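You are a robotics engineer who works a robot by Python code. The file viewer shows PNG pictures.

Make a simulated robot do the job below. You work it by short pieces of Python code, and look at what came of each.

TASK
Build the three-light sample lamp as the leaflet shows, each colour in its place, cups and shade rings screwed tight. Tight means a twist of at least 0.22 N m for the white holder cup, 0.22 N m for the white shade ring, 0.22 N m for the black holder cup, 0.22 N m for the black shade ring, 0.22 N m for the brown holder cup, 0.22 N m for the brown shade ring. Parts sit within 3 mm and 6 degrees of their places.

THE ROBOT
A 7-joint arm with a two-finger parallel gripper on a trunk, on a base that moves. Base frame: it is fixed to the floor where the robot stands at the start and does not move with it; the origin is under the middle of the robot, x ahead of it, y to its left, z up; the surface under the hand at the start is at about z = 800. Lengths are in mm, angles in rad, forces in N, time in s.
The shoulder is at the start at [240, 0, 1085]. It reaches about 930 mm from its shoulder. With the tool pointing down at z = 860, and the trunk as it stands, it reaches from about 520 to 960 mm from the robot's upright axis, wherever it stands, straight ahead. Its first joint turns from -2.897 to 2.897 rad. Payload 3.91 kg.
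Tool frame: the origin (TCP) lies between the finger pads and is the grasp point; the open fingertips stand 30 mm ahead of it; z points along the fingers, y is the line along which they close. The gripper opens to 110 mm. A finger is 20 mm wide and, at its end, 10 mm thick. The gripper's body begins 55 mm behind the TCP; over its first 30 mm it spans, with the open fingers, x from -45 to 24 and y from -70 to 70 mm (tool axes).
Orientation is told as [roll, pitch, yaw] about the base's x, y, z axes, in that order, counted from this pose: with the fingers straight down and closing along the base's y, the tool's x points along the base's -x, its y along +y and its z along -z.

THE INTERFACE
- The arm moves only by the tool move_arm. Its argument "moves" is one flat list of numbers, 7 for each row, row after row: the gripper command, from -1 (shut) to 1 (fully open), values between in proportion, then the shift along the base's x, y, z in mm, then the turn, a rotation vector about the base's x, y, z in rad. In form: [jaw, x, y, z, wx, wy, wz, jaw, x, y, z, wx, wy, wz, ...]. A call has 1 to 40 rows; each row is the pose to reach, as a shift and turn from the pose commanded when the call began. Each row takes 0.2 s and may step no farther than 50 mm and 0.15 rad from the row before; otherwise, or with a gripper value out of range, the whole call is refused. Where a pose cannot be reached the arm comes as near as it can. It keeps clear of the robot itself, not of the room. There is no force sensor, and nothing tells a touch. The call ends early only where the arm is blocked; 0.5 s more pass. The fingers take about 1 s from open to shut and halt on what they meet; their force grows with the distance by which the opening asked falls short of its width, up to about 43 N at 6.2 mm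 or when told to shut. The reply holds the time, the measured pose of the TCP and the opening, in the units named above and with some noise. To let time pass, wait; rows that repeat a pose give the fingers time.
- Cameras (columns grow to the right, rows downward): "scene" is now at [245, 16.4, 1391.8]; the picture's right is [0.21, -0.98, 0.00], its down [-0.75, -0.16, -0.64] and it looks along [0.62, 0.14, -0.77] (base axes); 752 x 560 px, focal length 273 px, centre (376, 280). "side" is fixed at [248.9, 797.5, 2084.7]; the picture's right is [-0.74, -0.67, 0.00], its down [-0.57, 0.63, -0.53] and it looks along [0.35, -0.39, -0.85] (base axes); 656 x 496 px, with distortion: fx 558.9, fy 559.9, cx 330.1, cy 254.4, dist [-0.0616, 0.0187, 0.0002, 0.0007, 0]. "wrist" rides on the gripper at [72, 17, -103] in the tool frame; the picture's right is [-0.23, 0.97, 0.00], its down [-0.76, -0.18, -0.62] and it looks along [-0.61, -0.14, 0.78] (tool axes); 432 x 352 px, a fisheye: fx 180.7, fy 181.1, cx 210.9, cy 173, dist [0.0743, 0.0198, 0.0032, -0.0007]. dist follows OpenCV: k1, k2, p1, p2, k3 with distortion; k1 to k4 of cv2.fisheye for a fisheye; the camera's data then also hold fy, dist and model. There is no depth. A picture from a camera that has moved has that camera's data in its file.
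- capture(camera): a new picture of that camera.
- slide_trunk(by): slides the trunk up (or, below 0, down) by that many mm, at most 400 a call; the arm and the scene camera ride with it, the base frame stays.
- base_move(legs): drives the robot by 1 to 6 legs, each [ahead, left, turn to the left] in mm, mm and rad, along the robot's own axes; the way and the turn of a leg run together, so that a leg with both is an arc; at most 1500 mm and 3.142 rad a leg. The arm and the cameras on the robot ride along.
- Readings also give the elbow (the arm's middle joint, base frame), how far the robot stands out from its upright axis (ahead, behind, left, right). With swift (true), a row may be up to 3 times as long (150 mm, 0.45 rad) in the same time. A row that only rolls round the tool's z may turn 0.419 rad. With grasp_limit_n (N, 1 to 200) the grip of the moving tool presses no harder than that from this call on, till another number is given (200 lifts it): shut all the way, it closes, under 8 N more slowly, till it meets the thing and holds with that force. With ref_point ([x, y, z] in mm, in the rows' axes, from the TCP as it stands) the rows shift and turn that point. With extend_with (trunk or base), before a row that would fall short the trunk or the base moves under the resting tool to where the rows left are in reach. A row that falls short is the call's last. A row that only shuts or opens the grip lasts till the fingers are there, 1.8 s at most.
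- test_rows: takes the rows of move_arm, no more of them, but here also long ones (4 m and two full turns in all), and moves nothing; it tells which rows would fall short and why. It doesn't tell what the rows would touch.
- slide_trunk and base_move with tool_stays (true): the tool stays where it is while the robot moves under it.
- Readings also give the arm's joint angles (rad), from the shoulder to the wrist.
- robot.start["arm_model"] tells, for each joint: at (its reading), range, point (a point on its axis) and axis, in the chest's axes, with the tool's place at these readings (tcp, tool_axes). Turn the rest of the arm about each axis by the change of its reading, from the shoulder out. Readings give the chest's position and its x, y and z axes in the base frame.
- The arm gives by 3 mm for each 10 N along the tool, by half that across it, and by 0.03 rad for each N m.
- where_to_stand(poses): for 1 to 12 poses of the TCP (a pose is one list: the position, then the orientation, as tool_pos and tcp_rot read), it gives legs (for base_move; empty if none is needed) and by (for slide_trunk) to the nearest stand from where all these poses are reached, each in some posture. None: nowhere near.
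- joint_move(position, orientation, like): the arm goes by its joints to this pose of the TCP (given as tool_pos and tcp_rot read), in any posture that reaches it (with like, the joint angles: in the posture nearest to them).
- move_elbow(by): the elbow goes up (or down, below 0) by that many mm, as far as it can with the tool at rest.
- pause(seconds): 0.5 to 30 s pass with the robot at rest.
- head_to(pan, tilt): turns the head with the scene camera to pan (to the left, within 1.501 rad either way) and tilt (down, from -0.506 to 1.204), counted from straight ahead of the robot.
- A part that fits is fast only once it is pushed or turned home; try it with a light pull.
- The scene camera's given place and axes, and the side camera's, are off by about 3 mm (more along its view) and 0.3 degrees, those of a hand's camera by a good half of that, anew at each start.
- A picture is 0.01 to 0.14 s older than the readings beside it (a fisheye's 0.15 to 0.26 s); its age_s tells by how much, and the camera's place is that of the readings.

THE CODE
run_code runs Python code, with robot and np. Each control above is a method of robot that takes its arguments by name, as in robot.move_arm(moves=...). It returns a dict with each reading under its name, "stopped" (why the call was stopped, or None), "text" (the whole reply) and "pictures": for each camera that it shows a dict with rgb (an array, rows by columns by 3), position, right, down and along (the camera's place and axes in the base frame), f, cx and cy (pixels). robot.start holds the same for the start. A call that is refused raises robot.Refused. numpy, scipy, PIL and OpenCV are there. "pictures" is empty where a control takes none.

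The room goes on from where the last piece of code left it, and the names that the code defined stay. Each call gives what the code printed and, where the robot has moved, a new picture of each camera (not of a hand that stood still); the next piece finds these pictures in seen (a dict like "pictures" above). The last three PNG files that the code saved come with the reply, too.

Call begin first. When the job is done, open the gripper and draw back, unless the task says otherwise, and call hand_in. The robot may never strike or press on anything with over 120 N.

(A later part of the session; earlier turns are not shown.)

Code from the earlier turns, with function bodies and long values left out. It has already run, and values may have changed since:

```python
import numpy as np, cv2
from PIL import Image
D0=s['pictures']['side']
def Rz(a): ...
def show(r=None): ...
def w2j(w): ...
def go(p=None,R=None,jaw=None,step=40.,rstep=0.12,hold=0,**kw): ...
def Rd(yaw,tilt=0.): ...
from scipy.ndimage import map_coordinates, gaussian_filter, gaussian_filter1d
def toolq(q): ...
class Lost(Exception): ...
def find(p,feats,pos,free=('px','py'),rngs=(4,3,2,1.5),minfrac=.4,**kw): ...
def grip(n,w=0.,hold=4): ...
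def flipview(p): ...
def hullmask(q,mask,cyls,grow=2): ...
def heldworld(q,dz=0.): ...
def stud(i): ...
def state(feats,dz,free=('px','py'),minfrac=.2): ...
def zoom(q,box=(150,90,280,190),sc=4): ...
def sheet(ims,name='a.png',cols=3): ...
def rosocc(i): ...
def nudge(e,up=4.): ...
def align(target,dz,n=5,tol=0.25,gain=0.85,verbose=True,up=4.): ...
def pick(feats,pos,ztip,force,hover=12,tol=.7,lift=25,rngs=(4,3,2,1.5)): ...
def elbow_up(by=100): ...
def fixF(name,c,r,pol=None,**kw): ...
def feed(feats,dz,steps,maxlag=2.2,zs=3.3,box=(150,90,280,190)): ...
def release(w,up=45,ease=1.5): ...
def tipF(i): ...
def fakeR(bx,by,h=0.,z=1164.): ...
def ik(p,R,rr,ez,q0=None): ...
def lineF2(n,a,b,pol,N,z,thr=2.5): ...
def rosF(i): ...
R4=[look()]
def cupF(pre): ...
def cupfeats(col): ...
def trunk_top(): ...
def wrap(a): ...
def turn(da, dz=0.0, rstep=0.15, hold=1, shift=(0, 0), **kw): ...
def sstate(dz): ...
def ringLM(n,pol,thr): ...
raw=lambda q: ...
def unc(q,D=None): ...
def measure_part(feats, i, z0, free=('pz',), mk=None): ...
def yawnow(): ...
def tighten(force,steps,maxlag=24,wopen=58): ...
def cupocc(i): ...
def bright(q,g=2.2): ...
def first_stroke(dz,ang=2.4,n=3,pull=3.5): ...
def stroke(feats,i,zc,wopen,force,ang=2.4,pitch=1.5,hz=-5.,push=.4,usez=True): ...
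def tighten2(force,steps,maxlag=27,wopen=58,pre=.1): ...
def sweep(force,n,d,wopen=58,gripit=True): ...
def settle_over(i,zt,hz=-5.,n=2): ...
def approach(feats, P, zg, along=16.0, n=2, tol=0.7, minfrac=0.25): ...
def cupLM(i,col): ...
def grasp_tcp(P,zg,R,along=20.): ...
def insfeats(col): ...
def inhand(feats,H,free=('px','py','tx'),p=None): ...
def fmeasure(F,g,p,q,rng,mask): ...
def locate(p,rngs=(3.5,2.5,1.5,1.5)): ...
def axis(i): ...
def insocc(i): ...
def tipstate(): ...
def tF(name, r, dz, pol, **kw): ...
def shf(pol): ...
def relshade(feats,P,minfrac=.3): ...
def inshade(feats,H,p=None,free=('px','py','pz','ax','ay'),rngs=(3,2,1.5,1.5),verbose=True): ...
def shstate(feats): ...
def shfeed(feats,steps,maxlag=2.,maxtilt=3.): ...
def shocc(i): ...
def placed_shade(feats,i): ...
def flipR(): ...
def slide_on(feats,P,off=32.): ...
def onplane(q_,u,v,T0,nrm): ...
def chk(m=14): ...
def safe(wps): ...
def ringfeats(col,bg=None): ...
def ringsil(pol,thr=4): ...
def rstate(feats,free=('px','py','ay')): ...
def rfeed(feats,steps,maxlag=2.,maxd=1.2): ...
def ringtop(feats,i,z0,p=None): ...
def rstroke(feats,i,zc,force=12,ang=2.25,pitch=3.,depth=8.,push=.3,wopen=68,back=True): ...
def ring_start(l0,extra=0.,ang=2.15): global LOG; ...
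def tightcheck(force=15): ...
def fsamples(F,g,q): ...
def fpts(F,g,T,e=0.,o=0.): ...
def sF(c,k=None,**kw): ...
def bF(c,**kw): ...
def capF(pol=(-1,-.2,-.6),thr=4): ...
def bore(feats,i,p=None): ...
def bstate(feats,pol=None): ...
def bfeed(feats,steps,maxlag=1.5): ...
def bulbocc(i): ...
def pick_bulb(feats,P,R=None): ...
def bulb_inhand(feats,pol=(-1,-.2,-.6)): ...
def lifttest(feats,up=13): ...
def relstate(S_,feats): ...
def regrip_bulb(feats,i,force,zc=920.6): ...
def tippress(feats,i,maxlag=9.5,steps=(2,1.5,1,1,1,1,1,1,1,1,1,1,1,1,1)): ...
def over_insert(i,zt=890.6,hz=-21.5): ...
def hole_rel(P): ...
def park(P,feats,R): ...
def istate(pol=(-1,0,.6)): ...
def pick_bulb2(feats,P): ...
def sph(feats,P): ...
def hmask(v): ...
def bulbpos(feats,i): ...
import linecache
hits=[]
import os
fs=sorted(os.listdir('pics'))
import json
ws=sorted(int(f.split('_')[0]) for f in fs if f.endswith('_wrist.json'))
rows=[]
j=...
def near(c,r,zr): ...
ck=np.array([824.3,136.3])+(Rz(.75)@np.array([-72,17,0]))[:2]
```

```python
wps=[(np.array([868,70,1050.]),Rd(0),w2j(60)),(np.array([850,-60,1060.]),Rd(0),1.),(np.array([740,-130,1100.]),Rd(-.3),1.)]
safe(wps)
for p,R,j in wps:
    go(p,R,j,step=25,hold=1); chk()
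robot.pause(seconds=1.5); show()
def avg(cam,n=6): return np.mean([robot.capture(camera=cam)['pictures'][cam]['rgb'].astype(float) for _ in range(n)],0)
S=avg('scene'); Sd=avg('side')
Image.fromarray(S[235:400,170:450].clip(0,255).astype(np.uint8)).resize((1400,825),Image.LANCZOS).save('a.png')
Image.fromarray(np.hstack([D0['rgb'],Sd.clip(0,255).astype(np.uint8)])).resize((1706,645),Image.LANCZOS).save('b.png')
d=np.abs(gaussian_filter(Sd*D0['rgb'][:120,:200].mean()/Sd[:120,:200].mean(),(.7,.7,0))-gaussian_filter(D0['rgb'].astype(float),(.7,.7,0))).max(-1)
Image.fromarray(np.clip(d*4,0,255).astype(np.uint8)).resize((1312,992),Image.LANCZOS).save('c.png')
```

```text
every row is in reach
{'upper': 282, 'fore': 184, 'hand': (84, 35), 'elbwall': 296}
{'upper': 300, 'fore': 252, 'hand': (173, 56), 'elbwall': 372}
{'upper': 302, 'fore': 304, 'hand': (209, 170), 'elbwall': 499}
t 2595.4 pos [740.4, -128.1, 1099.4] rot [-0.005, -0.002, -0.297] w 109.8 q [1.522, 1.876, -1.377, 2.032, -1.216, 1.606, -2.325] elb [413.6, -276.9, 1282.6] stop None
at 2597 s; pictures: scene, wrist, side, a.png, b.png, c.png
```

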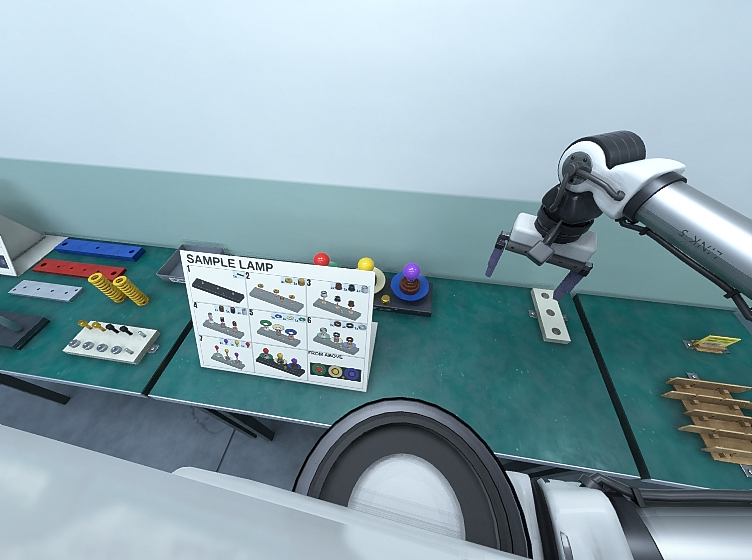

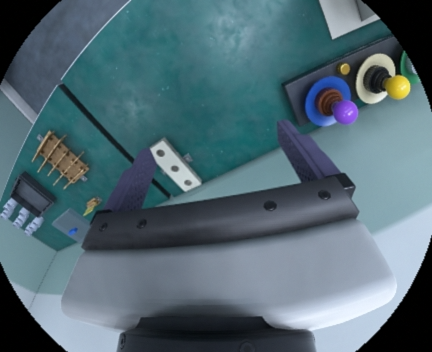

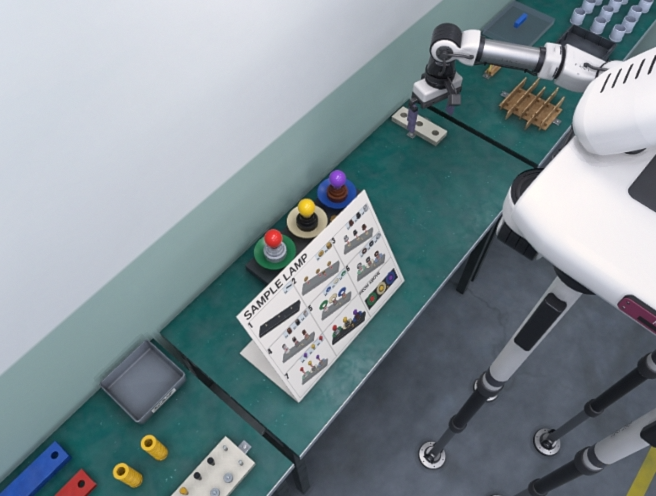

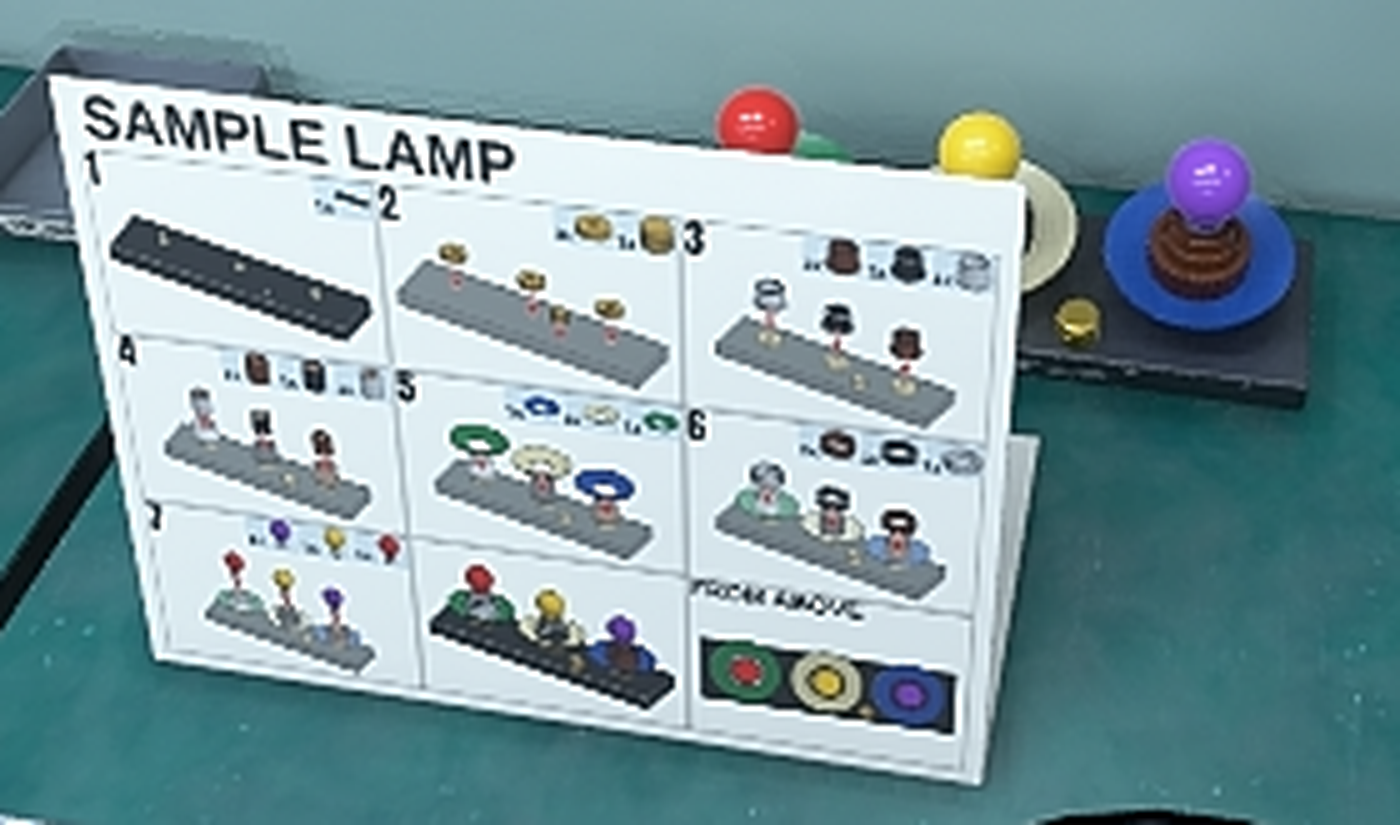

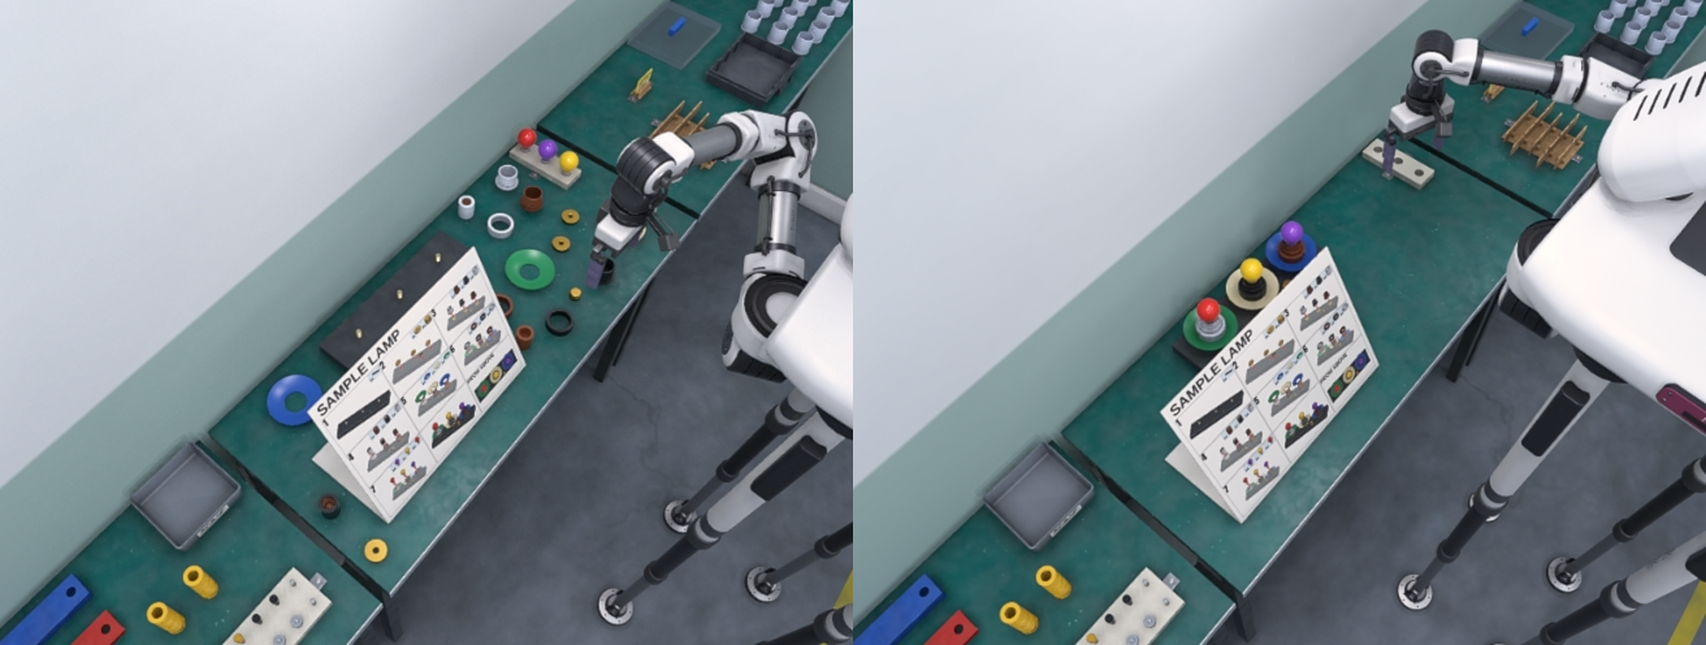

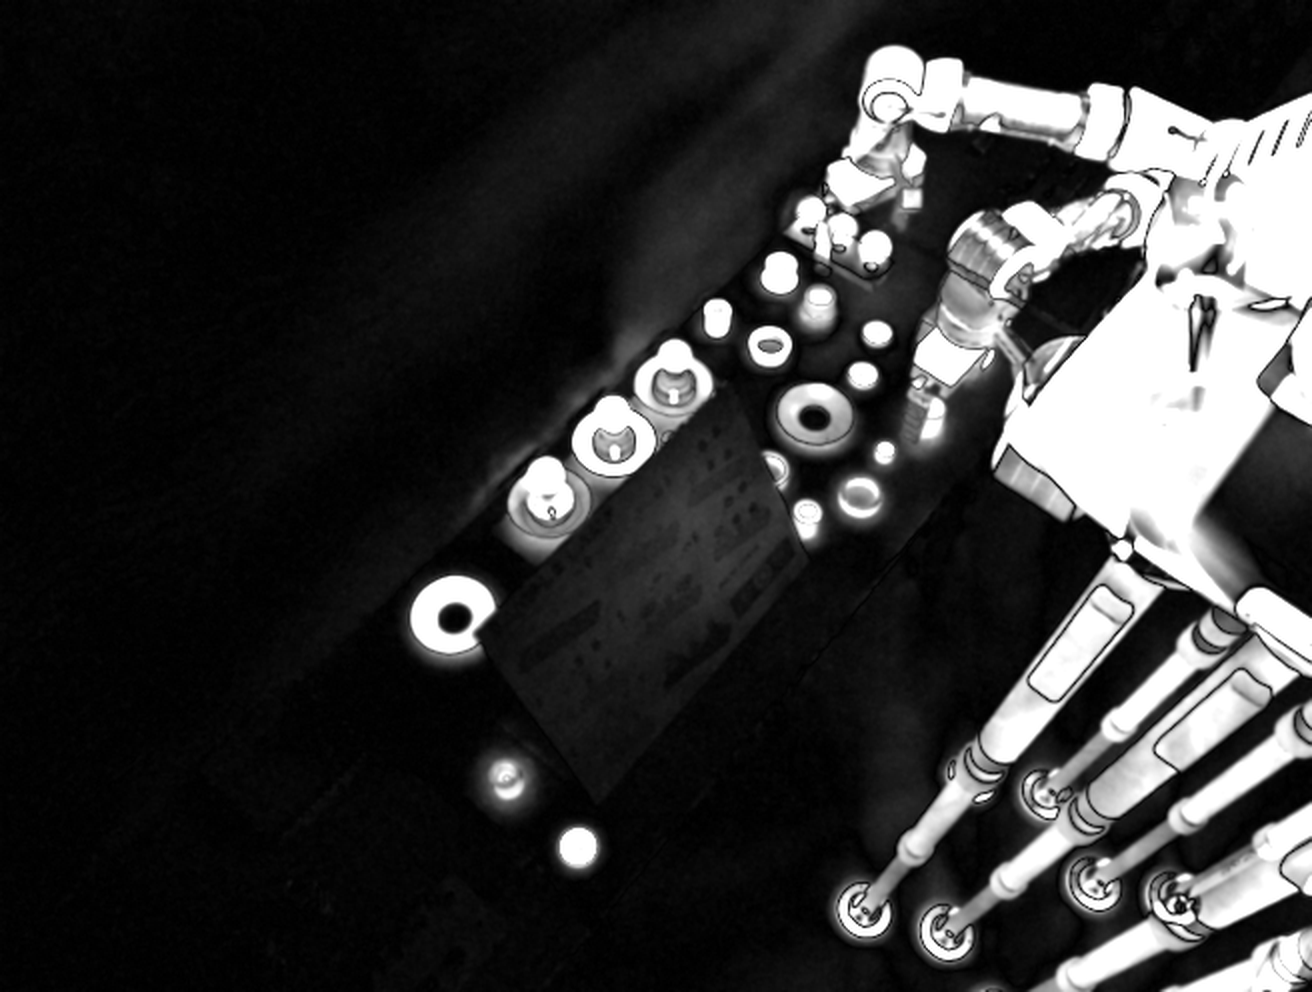

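Request:
hand_in()

```text
Handed in.
```

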